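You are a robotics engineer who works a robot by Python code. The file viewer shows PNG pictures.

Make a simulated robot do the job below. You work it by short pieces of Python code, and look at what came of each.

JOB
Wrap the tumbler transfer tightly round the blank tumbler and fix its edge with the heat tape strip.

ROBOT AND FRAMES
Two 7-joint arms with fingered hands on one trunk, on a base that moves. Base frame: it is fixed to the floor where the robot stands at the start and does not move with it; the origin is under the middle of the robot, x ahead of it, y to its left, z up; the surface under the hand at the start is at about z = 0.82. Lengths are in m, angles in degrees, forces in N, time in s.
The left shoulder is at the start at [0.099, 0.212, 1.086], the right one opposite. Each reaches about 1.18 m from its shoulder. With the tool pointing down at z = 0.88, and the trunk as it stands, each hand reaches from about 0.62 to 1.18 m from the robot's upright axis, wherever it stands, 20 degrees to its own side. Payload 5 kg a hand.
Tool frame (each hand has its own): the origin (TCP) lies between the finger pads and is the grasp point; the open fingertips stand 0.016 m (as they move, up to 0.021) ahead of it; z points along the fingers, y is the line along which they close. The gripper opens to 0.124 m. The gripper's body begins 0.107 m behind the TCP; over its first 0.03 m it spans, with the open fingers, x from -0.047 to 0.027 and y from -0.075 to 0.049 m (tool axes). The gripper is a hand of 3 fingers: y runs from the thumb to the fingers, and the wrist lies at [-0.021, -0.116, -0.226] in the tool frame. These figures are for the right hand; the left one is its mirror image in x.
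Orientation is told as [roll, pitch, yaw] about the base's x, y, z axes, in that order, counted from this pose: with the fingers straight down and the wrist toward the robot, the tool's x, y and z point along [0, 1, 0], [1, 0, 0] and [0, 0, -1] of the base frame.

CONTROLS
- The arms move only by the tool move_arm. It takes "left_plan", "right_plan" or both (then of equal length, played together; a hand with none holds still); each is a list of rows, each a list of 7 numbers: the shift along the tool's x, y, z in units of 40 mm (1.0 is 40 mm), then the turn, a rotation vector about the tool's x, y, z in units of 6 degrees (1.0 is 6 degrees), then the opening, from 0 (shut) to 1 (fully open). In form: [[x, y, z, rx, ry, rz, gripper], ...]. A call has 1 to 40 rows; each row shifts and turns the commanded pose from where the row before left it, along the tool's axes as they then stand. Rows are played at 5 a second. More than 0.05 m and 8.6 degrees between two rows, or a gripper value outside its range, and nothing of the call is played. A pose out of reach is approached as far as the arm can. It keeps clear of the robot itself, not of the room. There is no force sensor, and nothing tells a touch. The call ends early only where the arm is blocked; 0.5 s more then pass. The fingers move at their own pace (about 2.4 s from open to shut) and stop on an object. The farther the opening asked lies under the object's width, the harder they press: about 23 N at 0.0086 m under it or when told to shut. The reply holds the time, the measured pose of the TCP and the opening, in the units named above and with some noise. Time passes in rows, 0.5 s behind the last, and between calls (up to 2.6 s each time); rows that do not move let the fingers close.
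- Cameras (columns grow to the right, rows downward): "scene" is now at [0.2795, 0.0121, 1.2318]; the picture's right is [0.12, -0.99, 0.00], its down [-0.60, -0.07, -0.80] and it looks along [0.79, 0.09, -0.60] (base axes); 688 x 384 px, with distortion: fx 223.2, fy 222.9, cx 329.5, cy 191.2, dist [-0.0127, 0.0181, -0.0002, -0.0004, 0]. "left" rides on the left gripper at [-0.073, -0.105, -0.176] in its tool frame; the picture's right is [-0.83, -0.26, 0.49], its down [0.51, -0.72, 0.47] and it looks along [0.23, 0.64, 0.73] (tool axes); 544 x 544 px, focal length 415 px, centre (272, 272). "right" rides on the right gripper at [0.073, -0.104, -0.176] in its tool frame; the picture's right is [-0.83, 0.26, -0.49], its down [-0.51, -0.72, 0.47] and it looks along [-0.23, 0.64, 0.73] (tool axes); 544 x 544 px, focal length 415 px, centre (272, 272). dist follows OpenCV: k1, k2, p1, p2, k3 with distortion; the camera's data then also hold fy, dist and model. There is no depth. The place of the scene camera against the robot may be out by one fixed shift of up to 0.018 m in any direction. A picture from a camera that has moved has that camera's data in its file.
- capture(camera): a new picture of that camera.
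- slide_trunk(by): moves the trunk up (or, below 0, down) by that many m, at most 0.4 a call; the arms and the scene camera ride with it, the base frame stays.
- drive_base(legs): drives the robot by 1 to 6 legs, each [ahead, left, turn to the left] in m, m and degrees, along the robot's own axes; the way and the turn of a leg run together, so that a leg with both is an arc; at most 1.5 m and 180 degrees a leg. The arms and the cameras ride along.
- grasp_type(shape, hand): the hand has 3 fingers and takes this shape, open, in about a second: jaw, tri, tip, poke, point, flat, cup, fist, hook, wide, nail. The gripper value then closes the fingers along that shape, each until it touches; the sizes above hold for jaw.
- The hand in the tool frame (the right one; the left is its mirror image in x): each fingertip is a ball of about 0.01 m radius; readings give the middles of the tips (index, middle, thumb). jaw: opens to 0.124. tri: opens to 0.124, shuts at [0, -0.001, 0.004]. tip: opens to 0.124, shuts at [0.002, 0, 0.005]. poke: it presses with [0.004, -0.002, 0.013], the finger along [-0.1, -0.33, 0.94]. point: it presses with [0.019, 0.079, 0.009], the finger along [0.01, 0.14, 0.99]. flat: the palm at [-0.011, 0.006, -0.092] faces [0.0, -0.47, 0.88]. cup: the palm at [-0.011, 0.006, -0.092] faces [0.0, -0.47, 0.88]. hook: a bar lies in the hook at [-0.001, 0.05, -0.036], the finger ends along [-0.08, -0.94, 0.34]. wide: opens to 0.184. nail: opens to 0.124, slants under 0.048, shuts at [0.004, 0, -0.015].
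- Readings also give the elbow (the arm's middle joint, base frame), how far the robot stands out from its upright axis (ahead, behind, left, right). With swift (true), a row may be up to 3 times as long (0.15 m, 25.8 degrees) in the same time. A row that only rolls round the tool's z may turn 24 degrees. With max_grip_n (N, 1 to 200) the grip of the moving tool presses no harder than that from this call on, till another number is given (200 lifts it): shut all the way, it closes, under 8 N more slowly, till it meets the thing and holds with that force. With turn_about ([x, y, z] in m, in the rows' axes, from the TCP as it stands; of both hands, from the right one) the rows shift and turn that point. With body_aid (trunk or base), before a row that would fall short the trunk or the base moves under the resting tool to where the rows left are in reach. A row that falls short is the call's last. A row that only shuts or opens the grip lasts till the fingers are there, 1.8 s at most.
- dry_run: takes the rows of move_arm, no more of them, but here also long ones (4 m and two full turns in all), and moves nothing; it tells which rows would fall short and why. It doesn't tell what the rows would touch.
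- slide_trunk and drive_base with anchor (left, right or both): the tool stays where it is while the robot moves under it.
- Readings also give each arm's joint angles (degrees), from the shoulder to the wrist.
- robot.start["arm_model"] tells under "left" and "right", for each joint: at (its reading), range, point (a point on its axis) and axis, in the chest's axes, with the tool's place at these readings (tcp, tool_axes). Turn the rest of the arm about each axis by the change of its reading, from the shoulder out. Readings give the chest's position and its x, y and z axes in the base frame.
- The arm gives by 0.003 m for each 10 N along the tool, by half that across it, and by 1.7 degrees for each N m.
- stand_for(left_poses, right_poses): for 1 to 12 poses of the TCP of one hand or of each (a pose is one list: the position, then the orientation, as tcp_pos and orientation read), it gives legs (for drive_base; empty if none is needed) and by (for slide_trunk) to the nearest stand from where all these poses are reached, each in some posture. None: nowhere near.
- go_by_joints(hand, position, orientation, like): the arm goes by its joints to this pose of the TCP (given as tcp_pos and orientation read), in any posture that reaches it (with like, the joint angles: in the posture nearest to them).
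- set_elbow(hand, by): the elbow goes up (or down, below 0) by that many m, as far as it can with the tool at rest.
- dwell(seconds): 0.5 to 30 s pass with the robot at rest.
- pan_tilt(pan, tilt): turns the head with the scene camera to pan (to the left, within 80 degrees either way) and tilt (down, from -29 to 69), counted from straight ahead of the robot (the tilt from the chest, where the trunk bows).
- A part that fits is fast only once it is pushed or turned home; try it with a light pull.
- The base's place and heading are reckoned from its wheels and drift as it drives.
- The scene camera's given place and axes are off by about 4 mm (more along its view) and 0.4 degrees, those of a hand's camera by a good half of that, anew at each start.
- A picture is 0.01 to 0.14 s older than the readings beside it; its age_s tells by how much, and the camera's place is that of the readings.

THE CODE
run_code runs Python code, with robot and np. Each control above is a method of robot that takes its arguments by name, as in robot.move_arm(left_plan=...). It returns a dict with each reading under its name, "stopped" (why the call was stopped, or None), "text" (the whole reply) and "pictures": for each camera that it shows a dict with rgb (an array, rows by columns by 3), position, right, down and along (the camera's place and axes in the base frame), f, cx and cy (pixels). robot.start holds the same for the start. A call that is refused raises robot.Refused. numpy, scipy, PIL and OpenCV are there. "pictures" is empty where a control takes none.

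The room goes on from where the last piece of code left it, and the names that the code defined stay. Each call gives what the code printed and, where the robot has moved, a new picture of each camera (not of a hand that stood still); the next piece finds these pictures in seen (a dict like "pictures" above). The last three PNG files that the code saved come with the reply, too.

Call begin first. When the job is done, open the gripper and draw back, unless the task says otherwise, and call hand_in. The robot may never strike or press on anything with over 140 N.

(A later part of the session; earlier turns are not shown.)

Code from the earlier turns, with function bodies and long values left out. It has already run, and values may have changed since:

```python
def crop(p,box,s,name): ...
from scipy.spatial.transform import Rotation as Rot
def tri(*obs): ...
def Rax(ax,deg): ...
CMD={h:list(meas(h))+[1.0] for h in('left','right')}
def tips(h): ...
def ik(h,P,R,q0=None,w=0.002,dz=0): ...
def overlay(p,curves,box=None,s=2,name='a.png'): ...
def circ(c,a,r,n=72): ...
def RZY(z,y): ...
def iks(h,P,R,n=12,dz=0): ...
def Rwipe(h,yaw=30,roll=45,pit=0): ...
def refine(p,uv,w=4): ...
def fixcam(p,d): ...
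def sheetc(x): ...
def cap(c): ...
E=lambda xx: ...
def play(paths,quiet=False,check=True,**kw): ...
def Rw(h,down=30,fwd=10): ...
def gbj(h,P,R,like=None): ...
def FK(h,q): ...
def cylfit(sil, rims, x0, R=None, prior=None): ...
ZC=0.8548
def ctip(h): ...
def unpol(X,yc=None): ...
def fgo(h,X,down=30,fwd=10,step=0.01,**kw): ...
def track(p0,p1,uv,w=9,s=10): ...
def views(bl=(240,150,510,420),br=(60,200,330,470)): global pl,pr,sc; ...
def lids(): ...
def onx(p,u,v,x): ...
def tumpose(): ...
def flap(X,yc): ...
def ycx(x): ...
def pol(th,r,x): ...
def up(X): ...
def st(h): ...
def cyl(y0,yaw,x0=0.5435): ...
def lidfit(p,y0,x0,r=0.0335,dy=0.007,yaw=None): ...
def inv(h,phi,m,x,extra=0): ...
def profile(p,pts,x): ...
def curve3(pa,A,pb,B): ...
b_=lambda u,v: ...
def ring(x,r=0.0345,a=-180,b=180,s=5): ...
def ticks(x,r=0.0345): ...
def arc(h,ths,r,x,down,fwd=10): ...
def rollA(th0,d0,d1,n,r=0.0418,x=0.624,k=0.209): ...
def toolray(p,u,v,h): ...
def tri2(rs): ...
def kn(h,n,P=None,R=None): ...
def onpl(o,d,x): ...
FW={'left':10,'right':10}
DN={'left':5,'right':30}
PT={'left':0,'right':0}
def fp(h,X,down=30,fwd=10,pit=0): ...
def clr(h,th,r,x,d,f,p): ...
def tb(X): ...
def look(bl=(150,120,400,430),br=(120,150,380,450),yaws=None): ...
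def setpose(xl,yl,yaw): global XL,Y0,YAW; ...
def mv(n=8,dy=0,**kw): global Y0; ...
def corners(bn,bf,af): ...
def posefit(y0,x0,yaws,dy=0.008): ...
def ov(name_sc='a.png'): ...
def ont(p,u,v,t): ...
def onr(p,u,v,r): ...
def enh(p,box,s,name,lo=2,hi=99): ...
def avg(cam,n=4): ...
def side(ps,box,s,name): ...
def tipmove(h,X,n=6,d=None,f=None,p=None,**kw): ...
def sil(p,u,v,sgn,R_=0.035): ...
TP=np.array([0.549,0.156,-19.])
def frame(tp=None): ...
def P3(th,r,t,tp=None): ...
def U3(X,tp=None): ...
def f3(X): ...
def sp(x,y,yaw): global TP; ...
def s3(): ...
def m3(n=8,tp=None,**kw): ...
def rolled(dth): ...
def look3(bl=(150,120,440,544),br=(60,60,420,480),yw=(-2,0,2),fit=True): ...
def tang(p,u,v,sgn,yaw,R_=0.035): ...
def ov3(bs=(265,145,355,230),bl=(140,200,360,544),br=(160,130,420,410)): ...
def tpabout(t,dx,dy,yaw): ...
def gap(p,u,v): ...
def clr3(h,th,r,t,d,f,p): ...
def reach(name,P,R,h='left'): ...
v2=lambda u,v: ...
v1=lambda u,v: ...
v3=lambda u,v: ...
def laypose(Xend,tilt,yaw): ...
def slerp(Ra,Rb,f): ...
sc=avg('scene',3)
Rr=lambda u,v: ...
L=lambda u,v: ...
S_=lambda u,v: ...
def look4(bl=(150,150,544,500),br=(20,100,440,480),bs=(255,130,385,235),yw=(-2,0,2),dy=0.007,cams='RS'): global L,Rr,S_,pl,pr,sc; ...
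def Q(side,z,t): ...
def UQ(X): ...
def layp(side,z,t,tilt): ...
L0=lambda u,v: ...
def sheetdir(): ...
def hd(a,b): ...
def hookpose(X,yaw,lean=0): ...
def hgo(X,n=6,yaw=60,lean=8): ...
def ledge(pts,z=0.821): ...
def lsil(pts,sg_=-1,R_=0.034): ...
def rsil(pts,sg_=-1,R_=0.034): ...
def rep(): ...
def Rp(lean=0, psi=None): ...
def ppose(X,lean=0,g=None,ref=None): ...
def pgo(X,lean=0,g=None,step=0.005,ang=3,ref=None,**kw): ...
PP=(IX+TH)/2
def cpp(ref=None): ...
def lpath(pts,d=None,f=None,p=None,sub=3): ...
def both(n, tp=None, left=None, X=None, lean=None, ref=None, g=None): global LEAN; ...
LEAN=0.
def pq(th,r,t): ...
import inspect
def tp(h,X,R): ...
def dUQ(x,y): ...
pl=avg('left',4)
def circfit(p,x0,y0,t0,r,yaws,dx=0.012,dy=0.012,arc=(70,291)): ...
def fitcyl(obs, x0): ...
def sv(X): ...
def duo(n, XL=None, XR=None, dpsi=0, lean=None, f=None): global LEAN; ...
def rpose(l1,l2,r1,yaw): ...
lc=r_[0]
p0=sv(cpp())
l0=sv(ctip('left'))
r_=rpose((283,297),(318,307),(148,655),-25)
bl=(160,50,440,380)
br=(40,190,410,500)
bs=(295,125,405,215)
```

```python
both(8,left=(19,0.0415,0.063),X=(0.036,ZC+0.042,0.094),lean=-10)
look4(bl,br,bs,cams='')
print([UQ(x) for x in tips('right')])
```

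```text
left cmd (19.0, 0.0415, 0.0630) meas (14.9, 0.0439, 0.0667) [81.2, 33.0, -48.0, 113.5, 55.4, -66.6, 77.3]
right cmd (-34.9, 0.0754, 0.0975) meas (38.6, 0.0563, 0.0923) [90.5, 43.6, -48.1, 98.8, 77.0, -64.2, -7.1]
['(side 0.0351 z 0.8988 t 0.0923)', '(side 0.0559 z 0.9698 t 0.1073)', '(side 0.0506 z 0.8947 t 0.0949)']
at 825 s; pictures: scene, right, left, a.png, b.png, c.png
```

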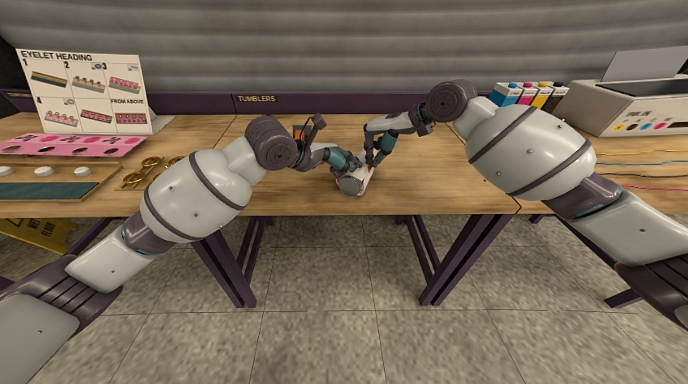

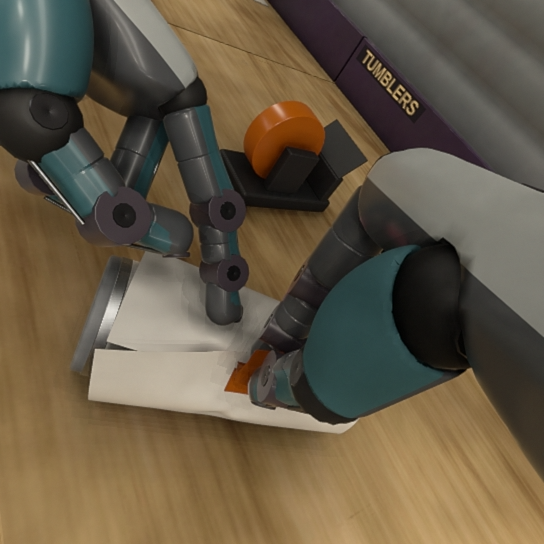

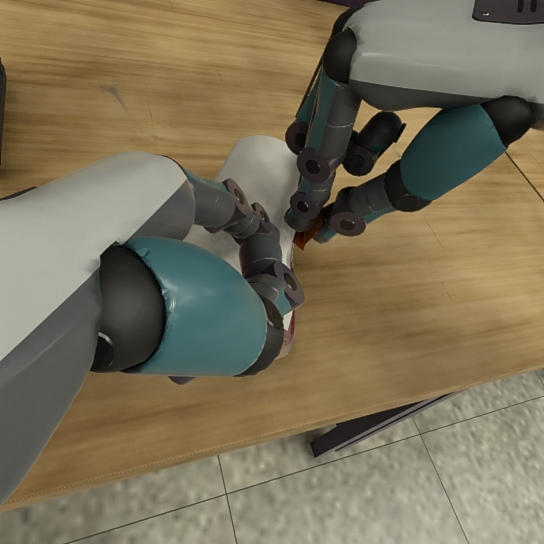

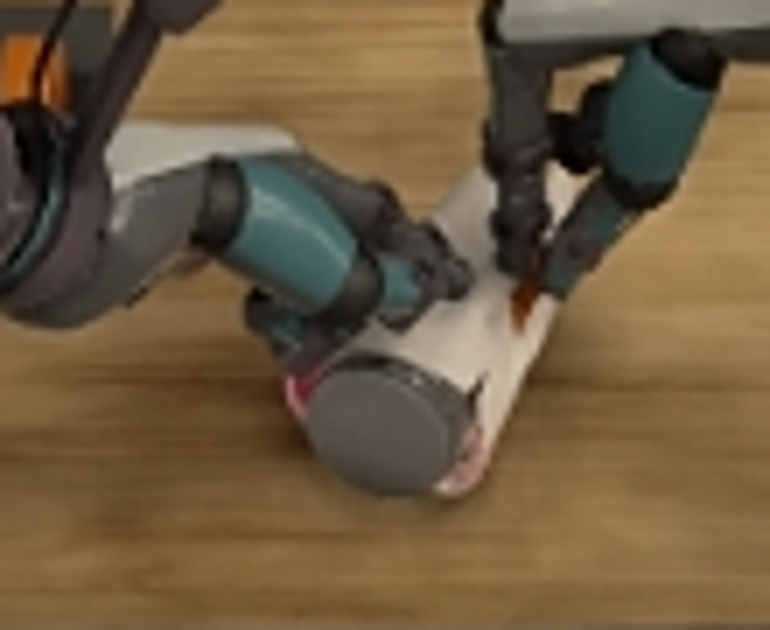

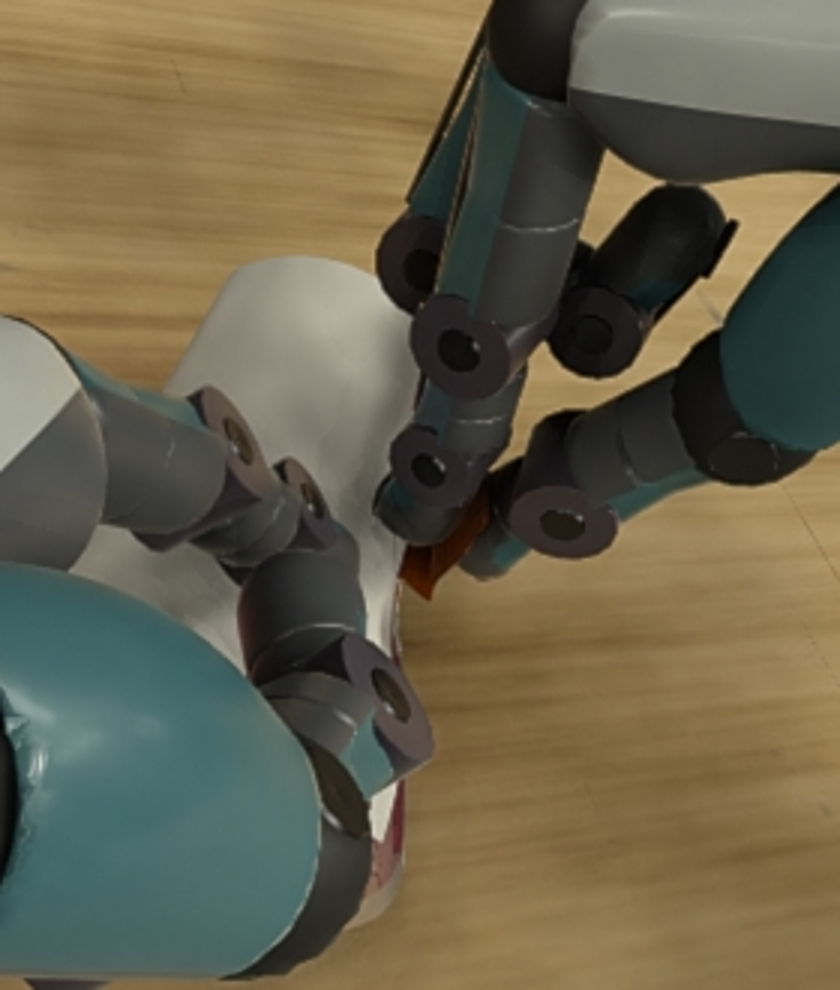

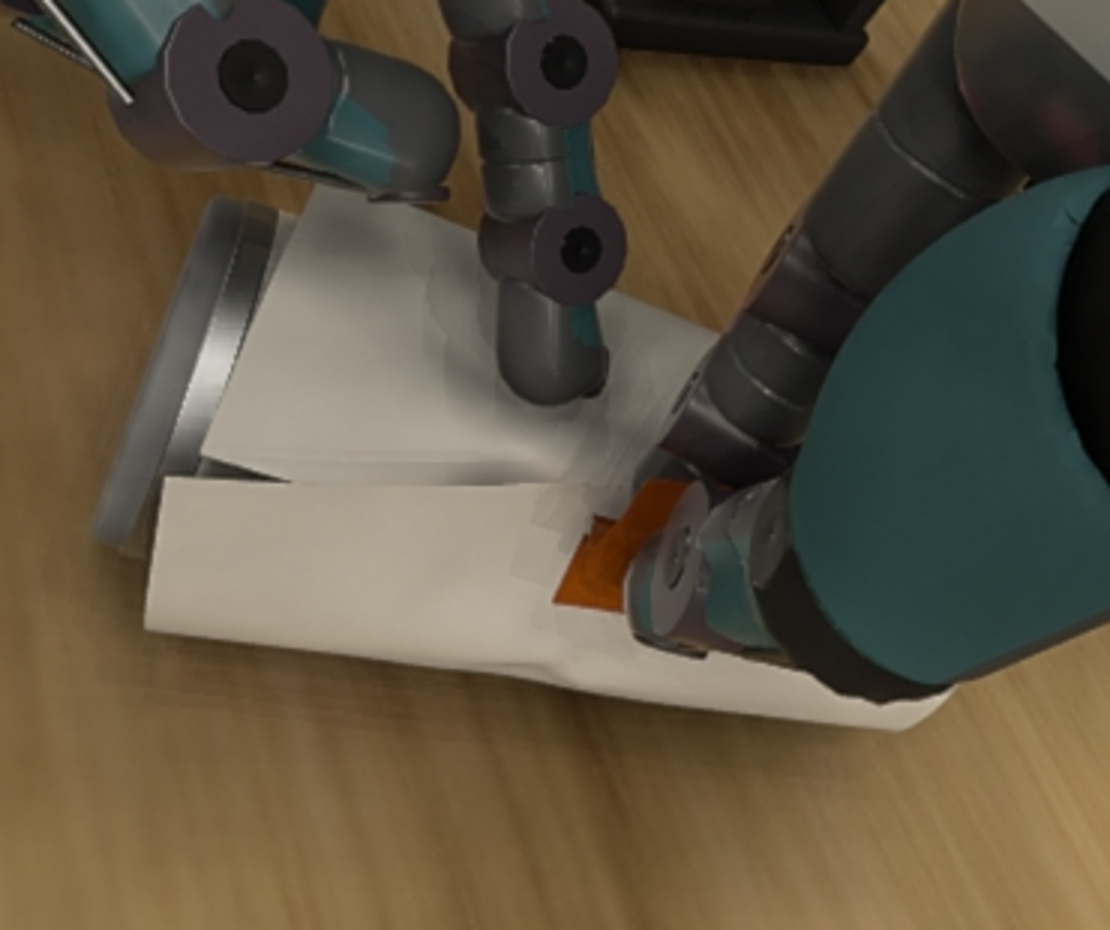

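```python
c_,a_,s_=frame();cc=c_+0.0045*s_;sp(cc[0],cc[1],-25)
print(f3(tips('left')[0]),UQ(cpp()),f3(tri(Rr(595,517),L(402,575))[0]))
w=ppose(Q(0.052,ZC+0.027,0.094),-30);print(ik('right',w[0],w[1])[:3])
both(8,X=(0.045,ZC+0.032,0.094),lean=-26)
look4(bl,br,bs,cams='')
print([UQ(x) for x in tips('right')])
```

```text
(9.1, 0.0430, 0.0667) (side 0.0315 z 0.8968 t 0.0940) (44.9, 0.0433, 0.0838)
(array([ 75.,  47., -36., 101.,  89., -46., -21.]), np.float64(0.0), np.float64(0.0))
left cmd (12.9, 0.0403, 0.0630) meas (12.3, 0.0430, 0.0635) [81.3, 33.0, -48.0, 113.4, 55.6, -66.6, 77.2]
right cmd (-19.4, 0.0772, 0.0975) meas (50.3, 0.0539, 0.0919) [79.7, 48.0, -41.1, 101.0, 86.5, -48.4, -16.4]
['(side 0.0414 z 0.8892 t 0.0919)', '(side 0.0829 z 0.9527 t 0.1072)', '(side 0.0562 z 0.8823 t 0.0950)']
at 827 s; pictures: scene, right, left, a.png, b.png, c.png
```

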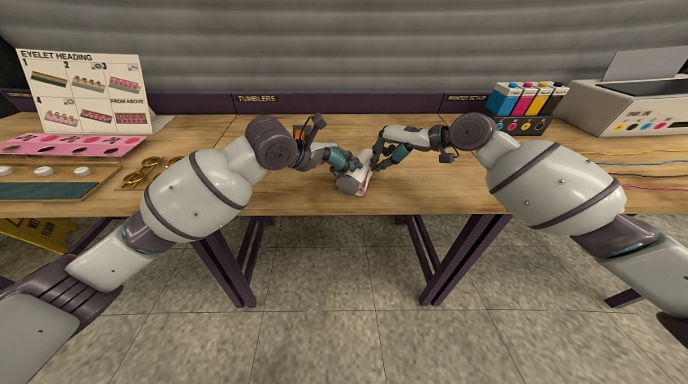

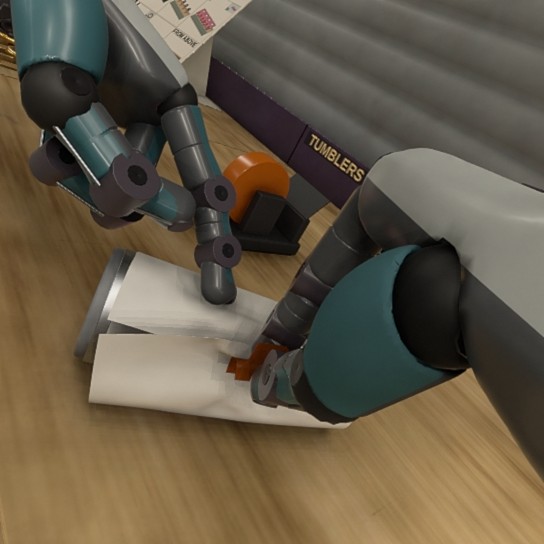

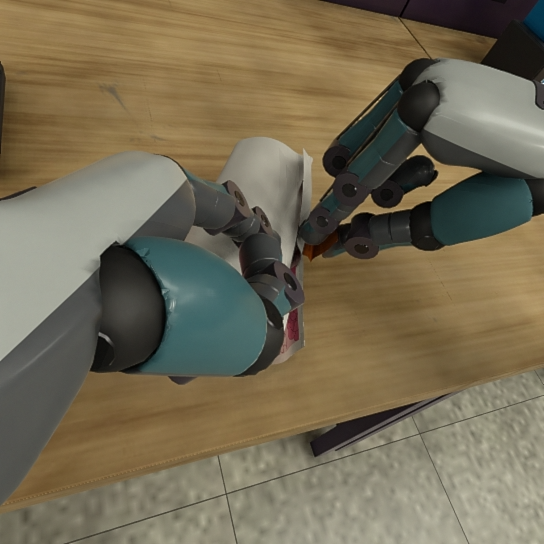

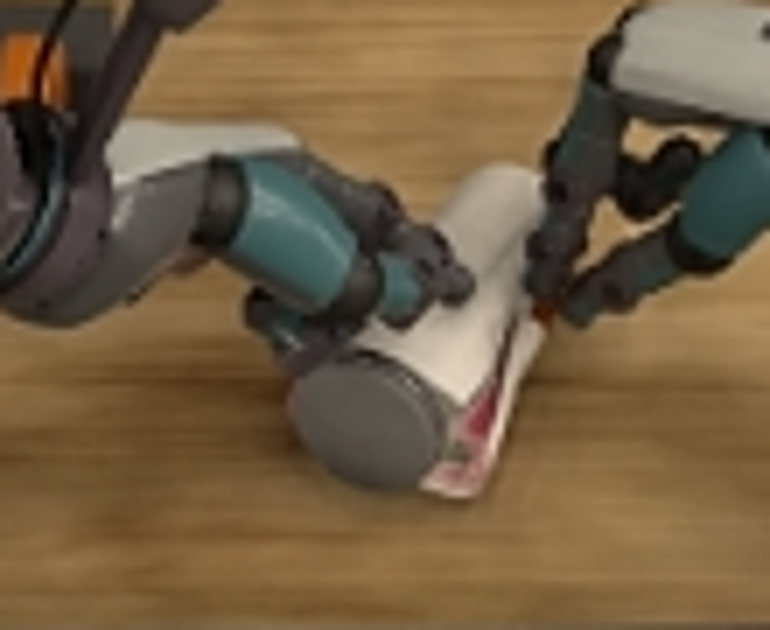

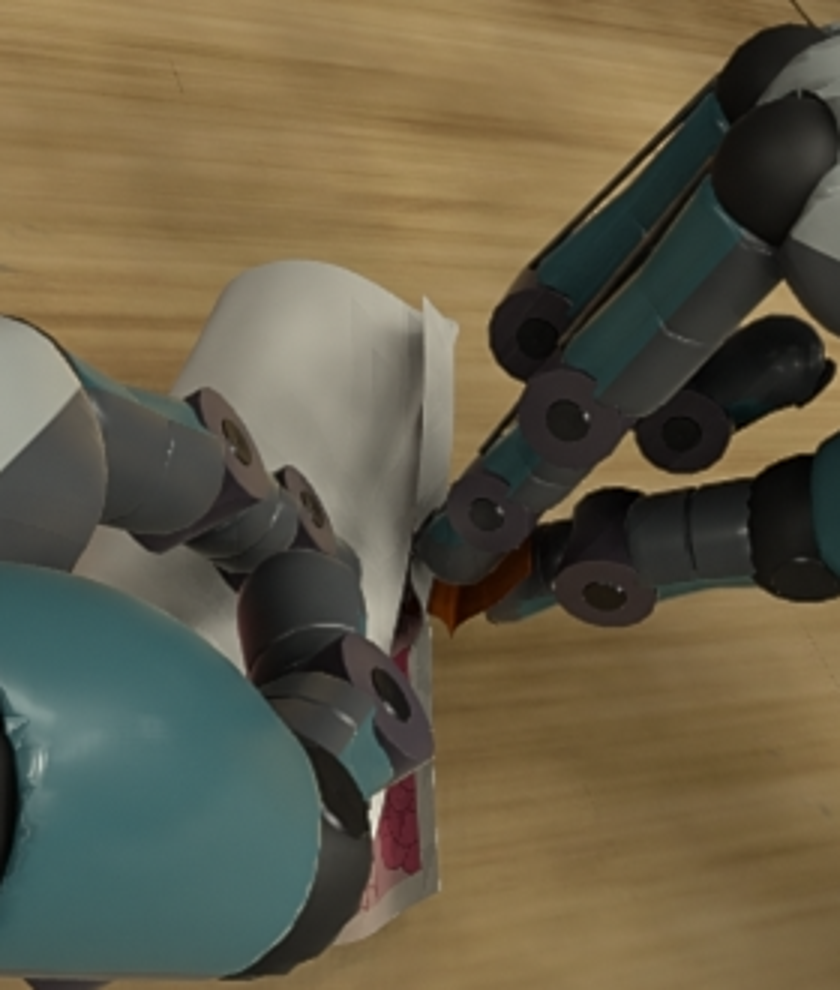

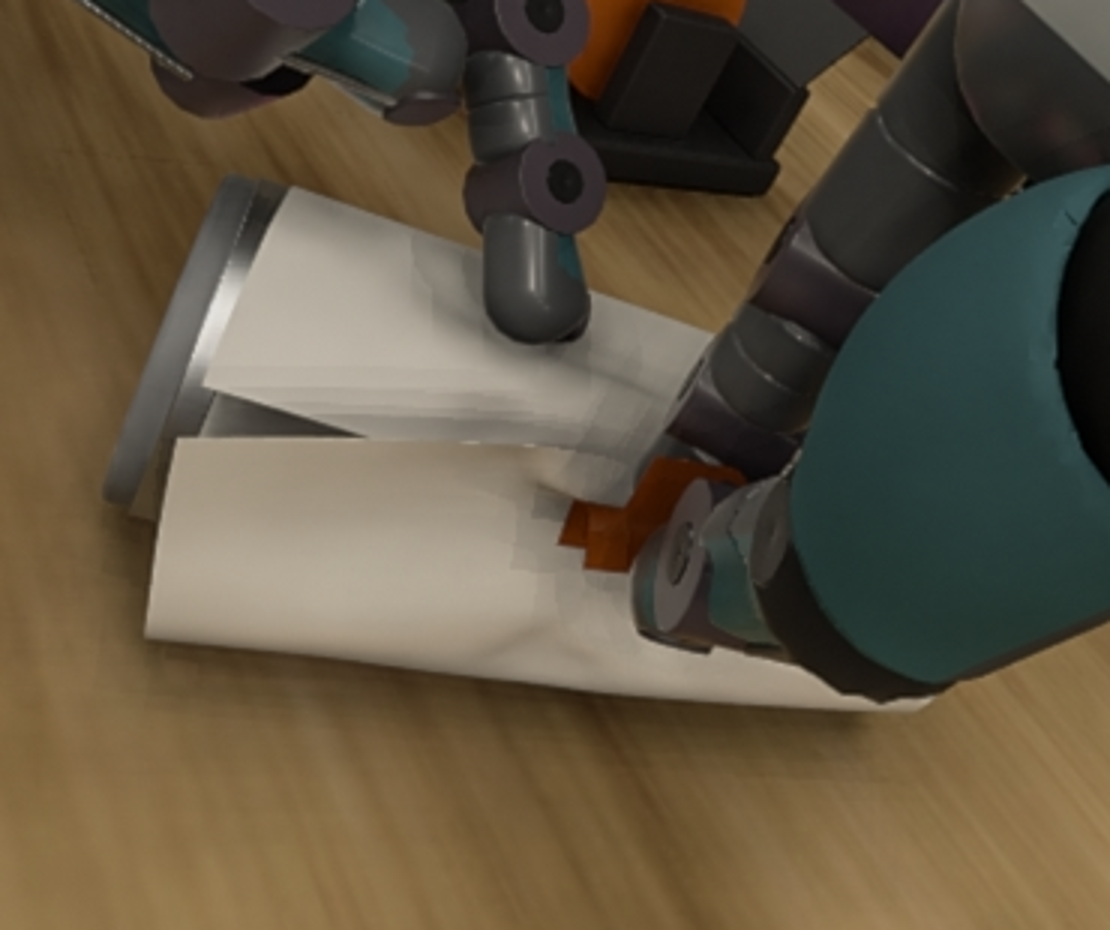

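```python
pl=avg('left',6);pr=avg('right',4);sc=avg('scene',4)
crop(pl,(255,125,335,275),7,'a.png');crop(pr,(180,315,290,425),9,'b.png');crop(sc,(325,140,395,205),15,'c.png')
```

```text
at 828 s; pictures: a.png, b.png, c.png
```

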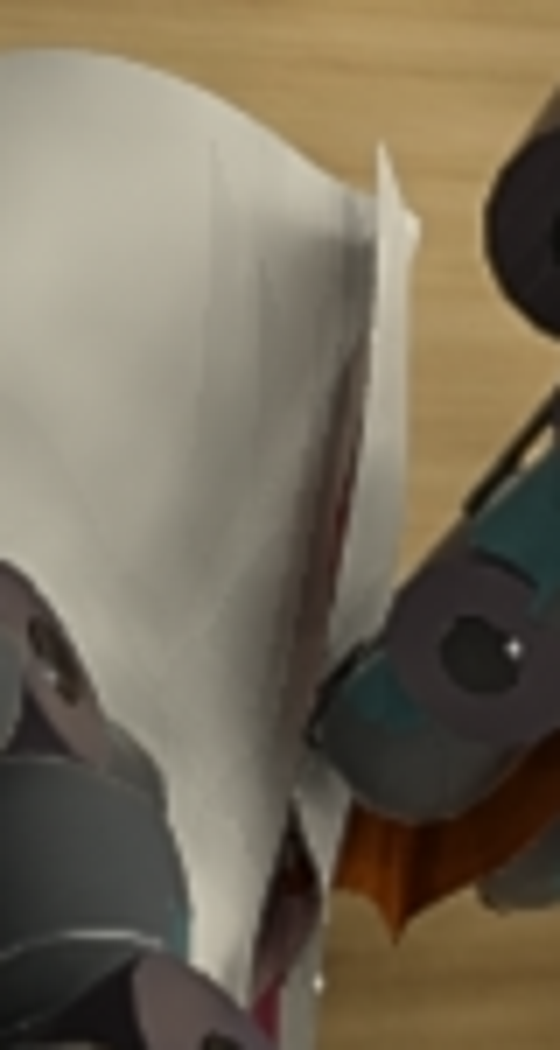

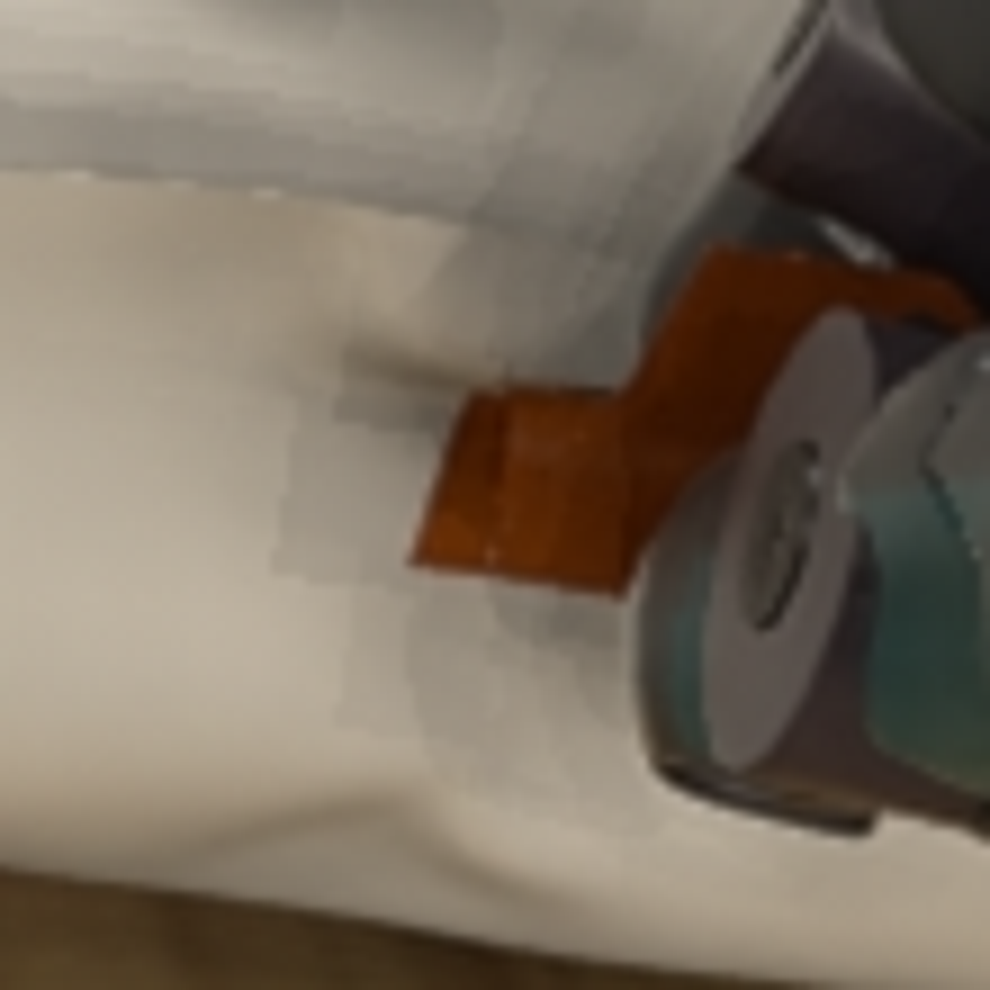

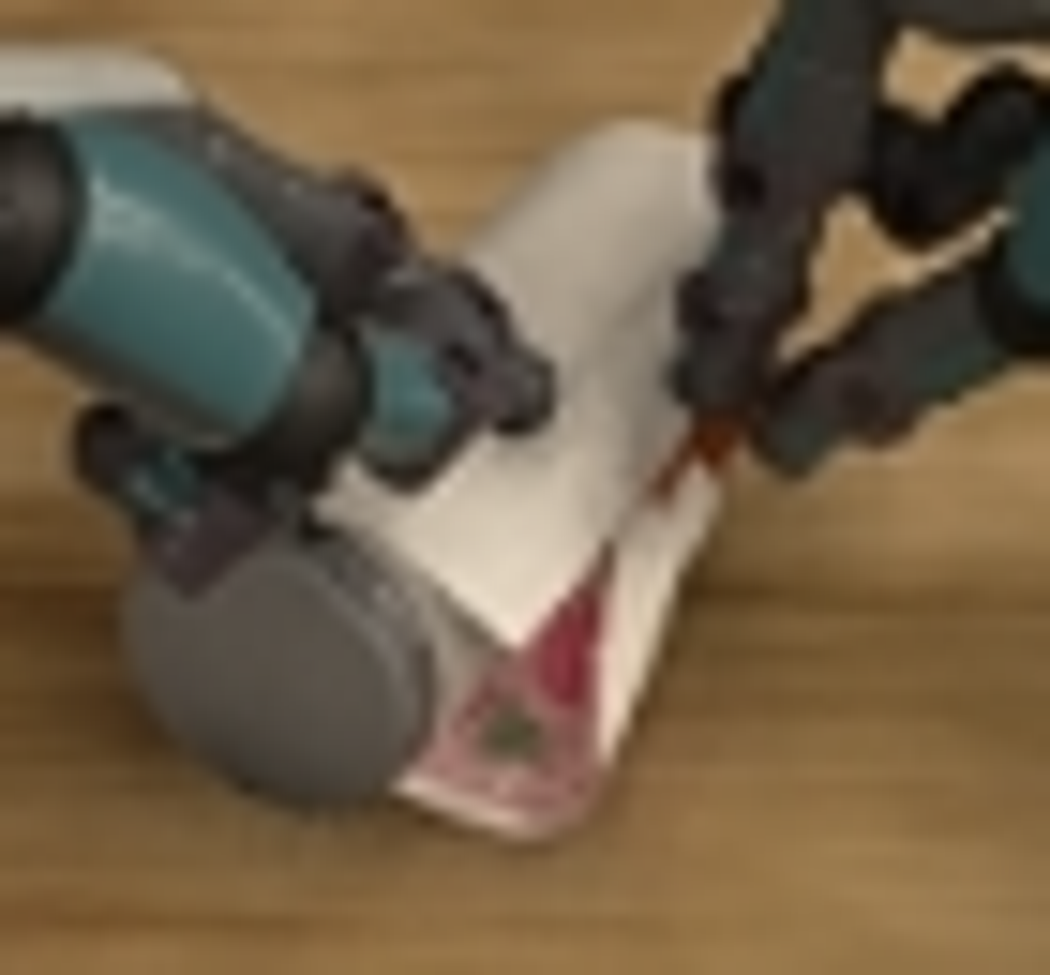

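```python
both(7,X=(0.043,ZC+0.052,0.093),lean=-12)
look4(bl,br,bs,cams='')
print([UQ(x) for x in tips('right')])
```

```text
left cmd (12.9, 0.0403, 0.0630) meas (9.6, 0.0393, 0.0671) [81.5, 32.8, -48.1, 113.1, 56.0, -67.3, 77.6]
right cmd (-25.4, 0.0825, 0.0965) meas (38.0, 0.0657, 0.0937) [89.9, 45.5, -46.9, 100.1, 79.1, -62.7, -7.8]
['(side 0.0405 z 0.9066 t 0.0937)', '(side 0.0656 z 0.9781 t 0.1090)', '(side 0.0555 z 0.9040 t 0.0965)']
at 831 s; pictures: scene, right, left, a.png, b.png, c.png
```

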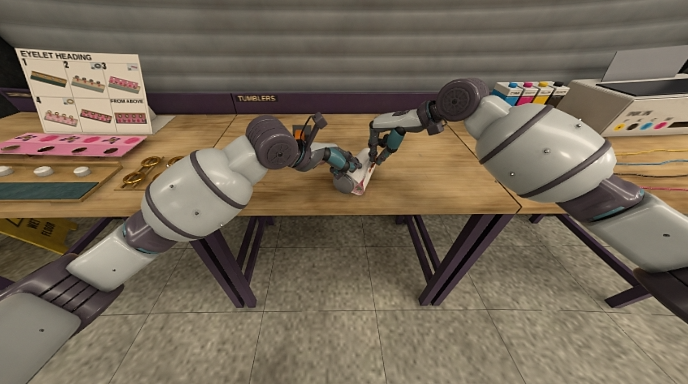

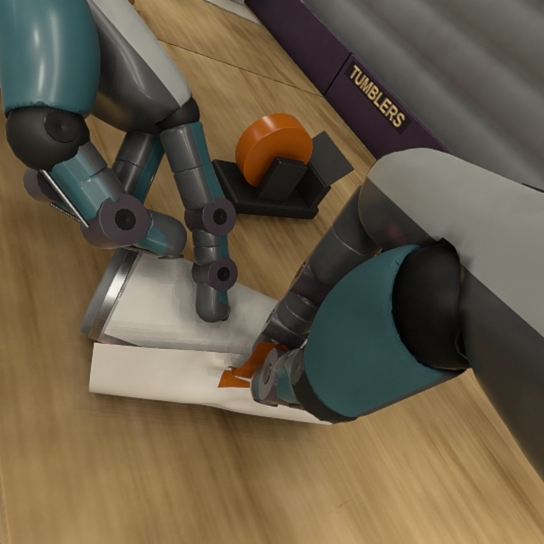

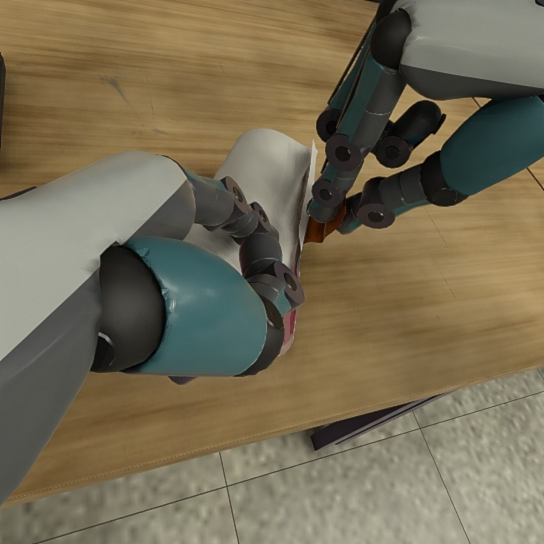

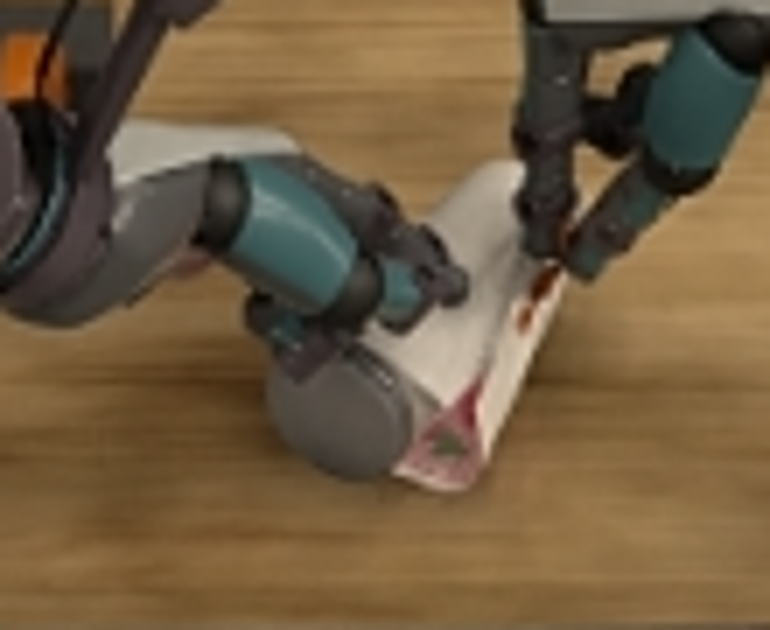

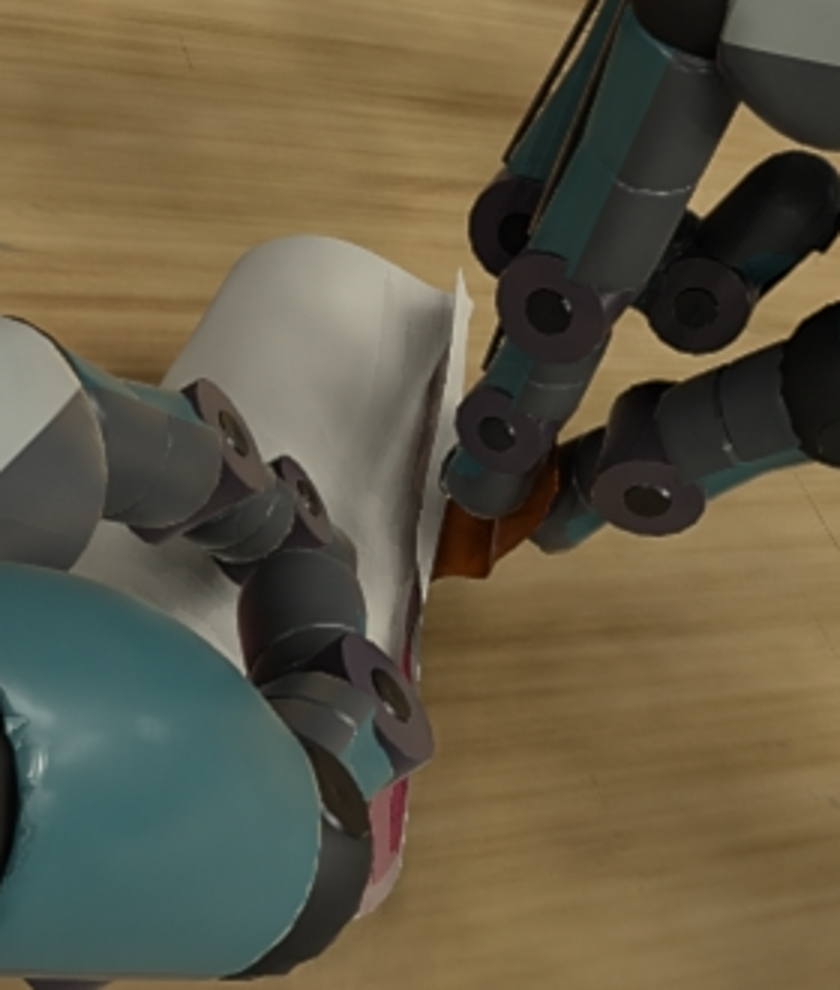

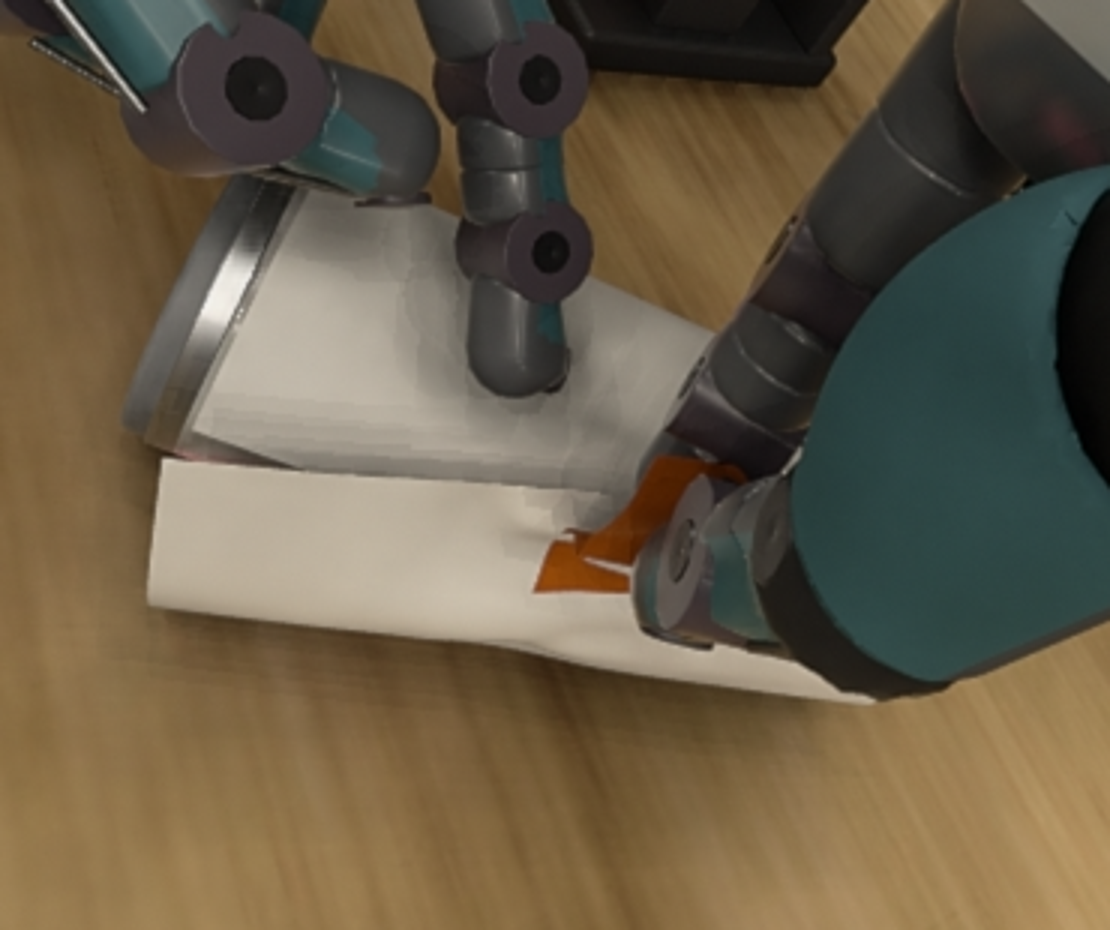

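```python
print(circfit(sc,0.645,0.046,0,0.0335,(-30,-34),dx=0.009,dy=0.009,arc=(0,360)))
for yaw in (-30,-34):
    print(yaw,'R',tang(*Rr(430,205),-1,yaw,0.0345),tang(*Rr(715,332),-1,yaw,0.0345),'r',tang(*Rr(172,450),1,yaw,0.034),'L',tang(*L(162,385),-1,yaw,0.0345),tang(*L(232,268),-1,yaw,0.0345))
p1=tang(*Rr(430,205),-1,-32,0.0345);p2=tang(*Rr(715,332),-1,-32,0.0345);print(hd(p1,p2))
p3=tang(*Rr(172,450),1,-32,0.034);aa=np.array([np.cos(np.radians(-33)),np.sin(np.radians(-33))]);print(p3-0.015*aa)
```

```text
(np.float64(0.069), np.float64(0.651), np.float64(0.0442), -30)
-30 R [0.6835 0.0233] [ 0.7432 -0.0177] r [0.6579 0.0411] L [ 0.7616 -0.0268] [ 0.8087 -0.0581]
-34 R [0.6821 0.0242] [ 0.7416 -0.0167] r [0.6595 0.0401] L [ 0.7575 -0.0243] [ 0.8035 -0.0548]
-34.4
[0.6461 0.0488]
at 831 s; pictures: none, as the robot has not moved
```

```python
sp(0.646,0.0485,-34.3)
print('pin cmd',f3(ctip('left')),'meas',f3(tips('left')[0]),'pinch',UQ(cpp()))
u0=U3(ctip('left'));p0=sv(cpp())
dth=-12
tpn=rolled(dth)
c1,a1_,s1=frame(tpn);XR=c1+a1_*(p0[2]-0.012)+s1*0.042;XR[2]=ZC+0.054
n=8;tp0=TP.copy();tp1=np.array(tpn);b_=np.array([u0[0]+dth,0.0420,u0[2]])
x0=cpp();R0_=CMD['right'][1];R1_=Rp(-6);rv=Rot.from_matrix(R1_@R0_.T).as_rotvec();ps={'left':[],'right':[]}
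for s in np.linspace(0,1,n+1)[1:]:
    ps['left'].append(fp('left',P3(*(u0+(b_-u0)*s),tp0+(tp1-tp0)*s),DN['left'],FW['left'],PT['left']))
    R_=Rot.from_rotvec(rv*s).as_matrix()@R0_;ps['right'].append([x0+(XR-x0)*s-R_@PP,R_,CMD['right'][2]])
play(ps,quiet=True);sp(*tp1);LEAN=-6
look4(bl,br,bs,cams='')
print([UQ(x) for x in tips('right')])
```

```text
pin cmd (27.0, 0.0440, 0.0638) meas (23.5, 0.0423, 0.0675) pinch (side 0.0487 z 0.9068 t 0.0989)
left cmd (15.0, 0.0420, 0.0638) meas (12.6, 0.0434, 0.0684) [81.6, 33.9, -47.2, 112.0, 57.7, -66.6, 75.5]
right cmd (-29.3, 0.0782, 0.0905) meas (33.3, 0.0666, 0.0871) [93.2, 43.0, -50.5, 103.1, 67.1, -68.8, 8.3]
['(side 0.0366 z 0.9105 t 0.0871)', '(side 0.0559 z 0.9836 t 0.1013)', '(side 0.0537 z 0.9087 t 0.0892)']
at 833 s; pictures: scene, right, left, a.png, b.png, c.png
```

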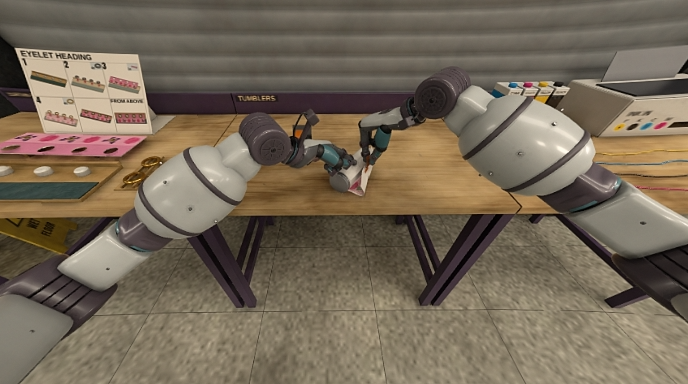

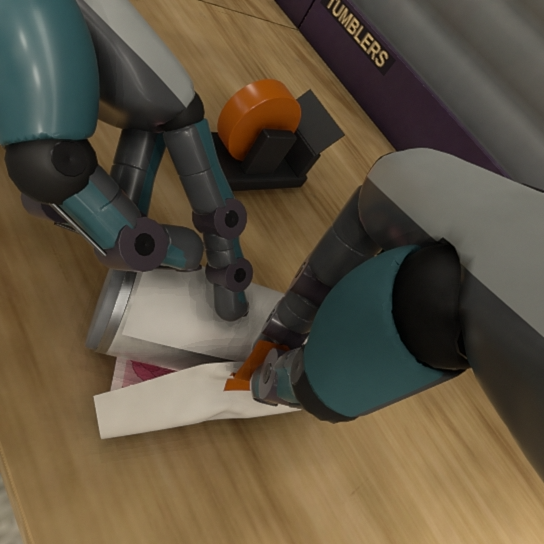

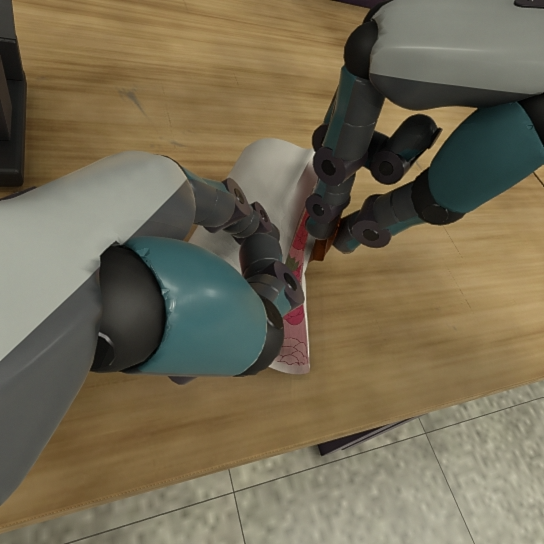

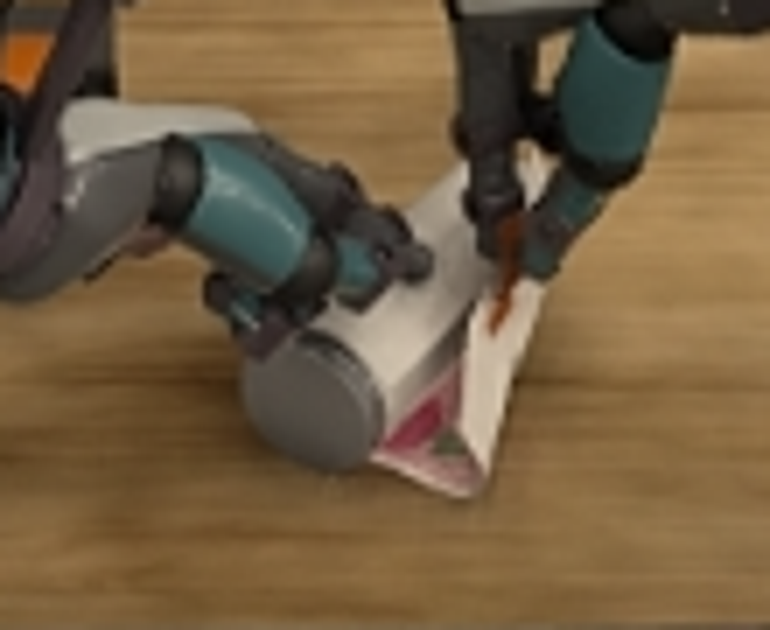

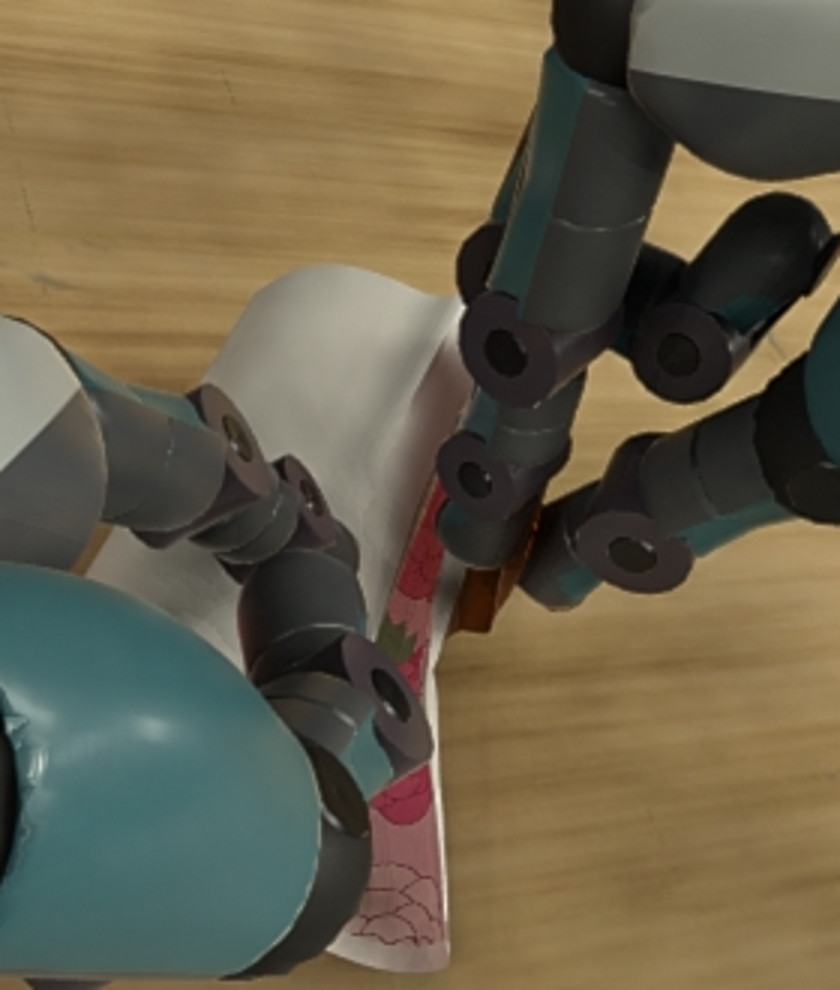

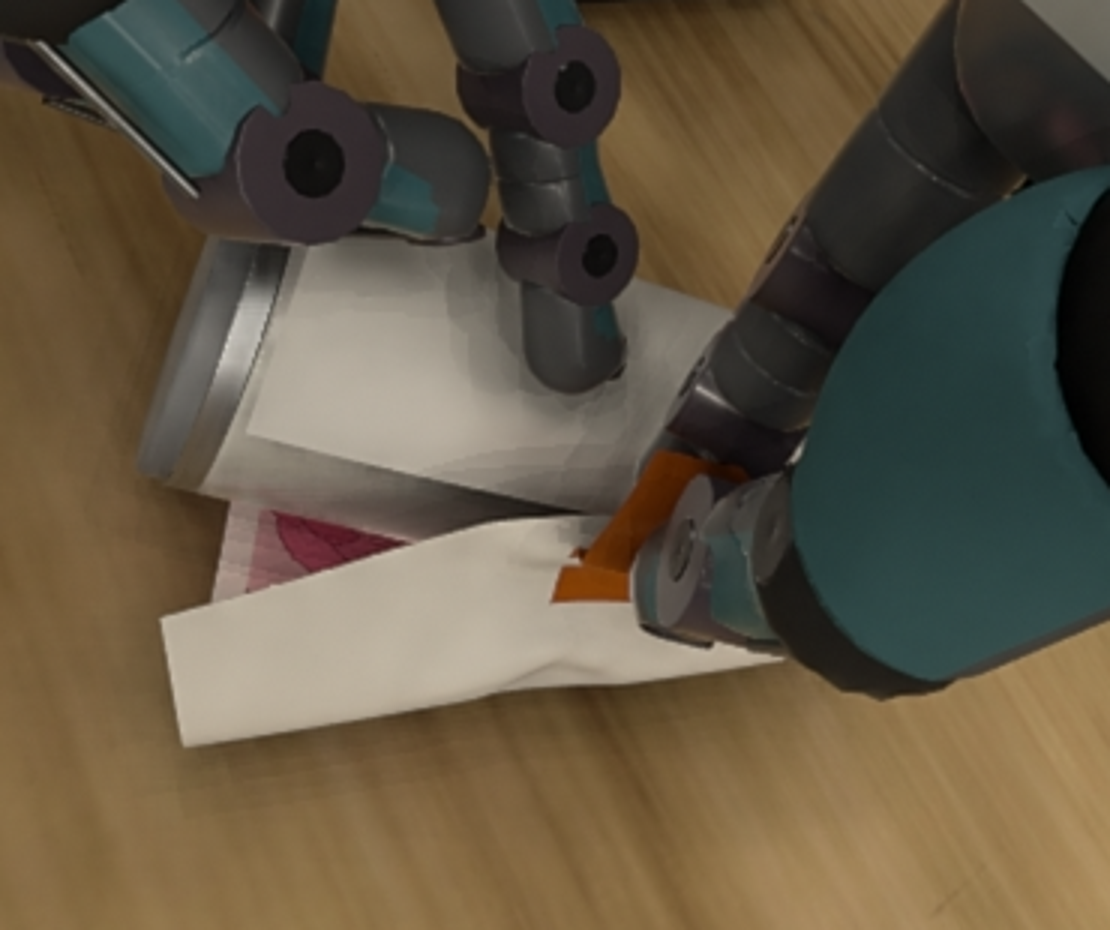

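```python
CAMR=np.array([0.073,-0.104,-0.176]);AXR=np.array([[-0.83,0.26,-0.49],[-0.51,-0.72,0.47],[-0.23,0.64,0.73]]).T
tgt=Q(0.04,0.885,0.178);c_,a_,s_=frame()
for ln in (-6,8,20):
    for dps in (-30,0,20,35):
        for pit in (-15,0,15):
            R_=Rax(s_,pit)@Rax([0,0,1],dps)@Rp(ln);P_=cpp()-R_@PP;cam=P_+R_@CAMR;v=(tgt-cam)@(R_@AXR);px=(272+415*v[:2]/v[2]).round()
            if px[1]>425 or px[0]<240: print(ln,dps,pit,px,ik('right',P_,R_)[:3],UQ(cam))
```

```text
-6 20 -15 [408. 451.] (array([ 92.,  36., -43.,  86.,  92., -78., -19.]), np.float64(0.0), np.float64(0.0)) (side 0.1670 z 1.0894 t 0.0774)
-6 20 0 [375. 460.] (array([ 93.,  40., -48.,  95.,  83., -72., -18.]), np.float64(0.0), np.float64(0.0)) (side 0.1670 z 1.0808 t 0.0310)
-6 20 15 [339. 462.] (array([ 95.,  43., -53., 104.,  70., -67., -16.]), np.float64(0.0), np.float64(0.0)) (side 0.1670 z 1.0605 t -0.0116)
-6 35 -15 [402. 493.] (array([ 92.,  32., -40.,  78.,  98., -86., -35.]), np.float64(0.0), np.float64(0.0)) (side 0.1773 z 1.0806 t 0.1105)
-6 35 0 [367. 498.] (array([ 94.,  36., -45.,  88.,  91., -80., -36.]), np.float64(0.0), np.float64(0.0)) (side 0.1773 z 1.0808 t 0.0652)
-6 35 15 [330. 494.] (array([ 96.,  40., -51.,  97.,  80., -73., -34.]), np.float64(0.0), np.float64(0.0)) (side 0.1773 z 1.0693 t 0.0215)
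8 20 -15 [399. 453.] (array([ 99.,  33., -50.,  82.,  87., -87., -17.]), np.float64(0.0), np.float64(0.0)) (side 0.1252 z 1.1114 t 0.0675)
8 20 0 [366. 451.] (array([101.,  36., -55.,  93.,  77., -82., -14.]), np.float64(0.0), np.float64(0.0)) (side 0.1252 z 1.0995 t 0.0157)
8 20 15 [332. 444.] (array([102.,  39., -60., 102.,  64., -79., -11.]), np.float64(0.0), np.float64(0.0)) (side 0.1252 z 1.0746 t -0.0312)
8 35 -15 [385. 495.] (array([ 99.,  31., -48.,  78.,  92., -91., -33.]), np.float64(0.0), np.float64(0.0)) (side 0.1408 z 1.1052 t 0.0907)
8 35 0 [352. 488.] (array([101.,  35., -53.,  89.,  83., -85., -31.]), np.float64(0.0), np.float64(0.0)) (side 0.1408 z 1.0995 t 0.0397)
8 35 15 [319. 475.] (array([103.,  37., -59.,  98.,  71., -81., -27.]), np.float64(0.0), np.float64(0.0)) (side 0.1408 z 1.0808 t -0.0081)
20 20 -15 [391. 452.] (array([104.,  30., -55.,  79.,  83., -95., -17.]), np.float64(0.0), np.float64(0.0)) (side 0.0868 z 1.1218 t 0.0558)
20 20 0 [360. 441.] (array([105.,  32., -60.,  90.,  73., -91., -13.]), np.float64(0.0), np.float64(0.0)) (side 0.0868 z 1.1065 t 0.0018)
20 20 15 [329. 427.] (array([107.,  34., -65.,  99.,  60., -89.,  -8.]), np.float64(0.0), np.float64(0.0)) (side 0.0868 z 1.0777 t -0.0465)
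20 35 -15 [371. 492.] (array([103.,  29., -54.,  77.,  87., -96., -32.]), np.float64(0.0), np.float64(0.0)) (side 0.1073 z 1.1181 t 0.0699)
20 35 0 [341. 476.] (array([105.,  32., -60.,  88.,  77., -91., -28.]), np.float64(0.0), np.float64(0.0)) (side 0.1073 z 1.1065 t 0.0163)
20 35 15 [312. 456.] (array([107.,  34., -66.,  98.,  65., -88., -23.]), np.float64(0.0), np.float64(0.0)) (side 0.1073 z 1.0815 t -0.0325)
at 833 s; pictures: none, as the robot has not moved
```

```python
duo(8,XR=Q(0.042,ZC+0.056,0.096),dpsi=25)
pr=avg('right',6);pl=avg('left',2);sc=avg('scene',2)
crop(pr,(280,390,420,530),8,'a.png');crop(pr,(60,190,440,530),2.6,'b.png');crop(pl,bl,3,'c.png')
print(f3(tips('left')[0]))
```

```text
(13.0, 0.0432, 0.0670)
at 835 s; pictures: scene, right, left, a.png, b.png, c.png
```

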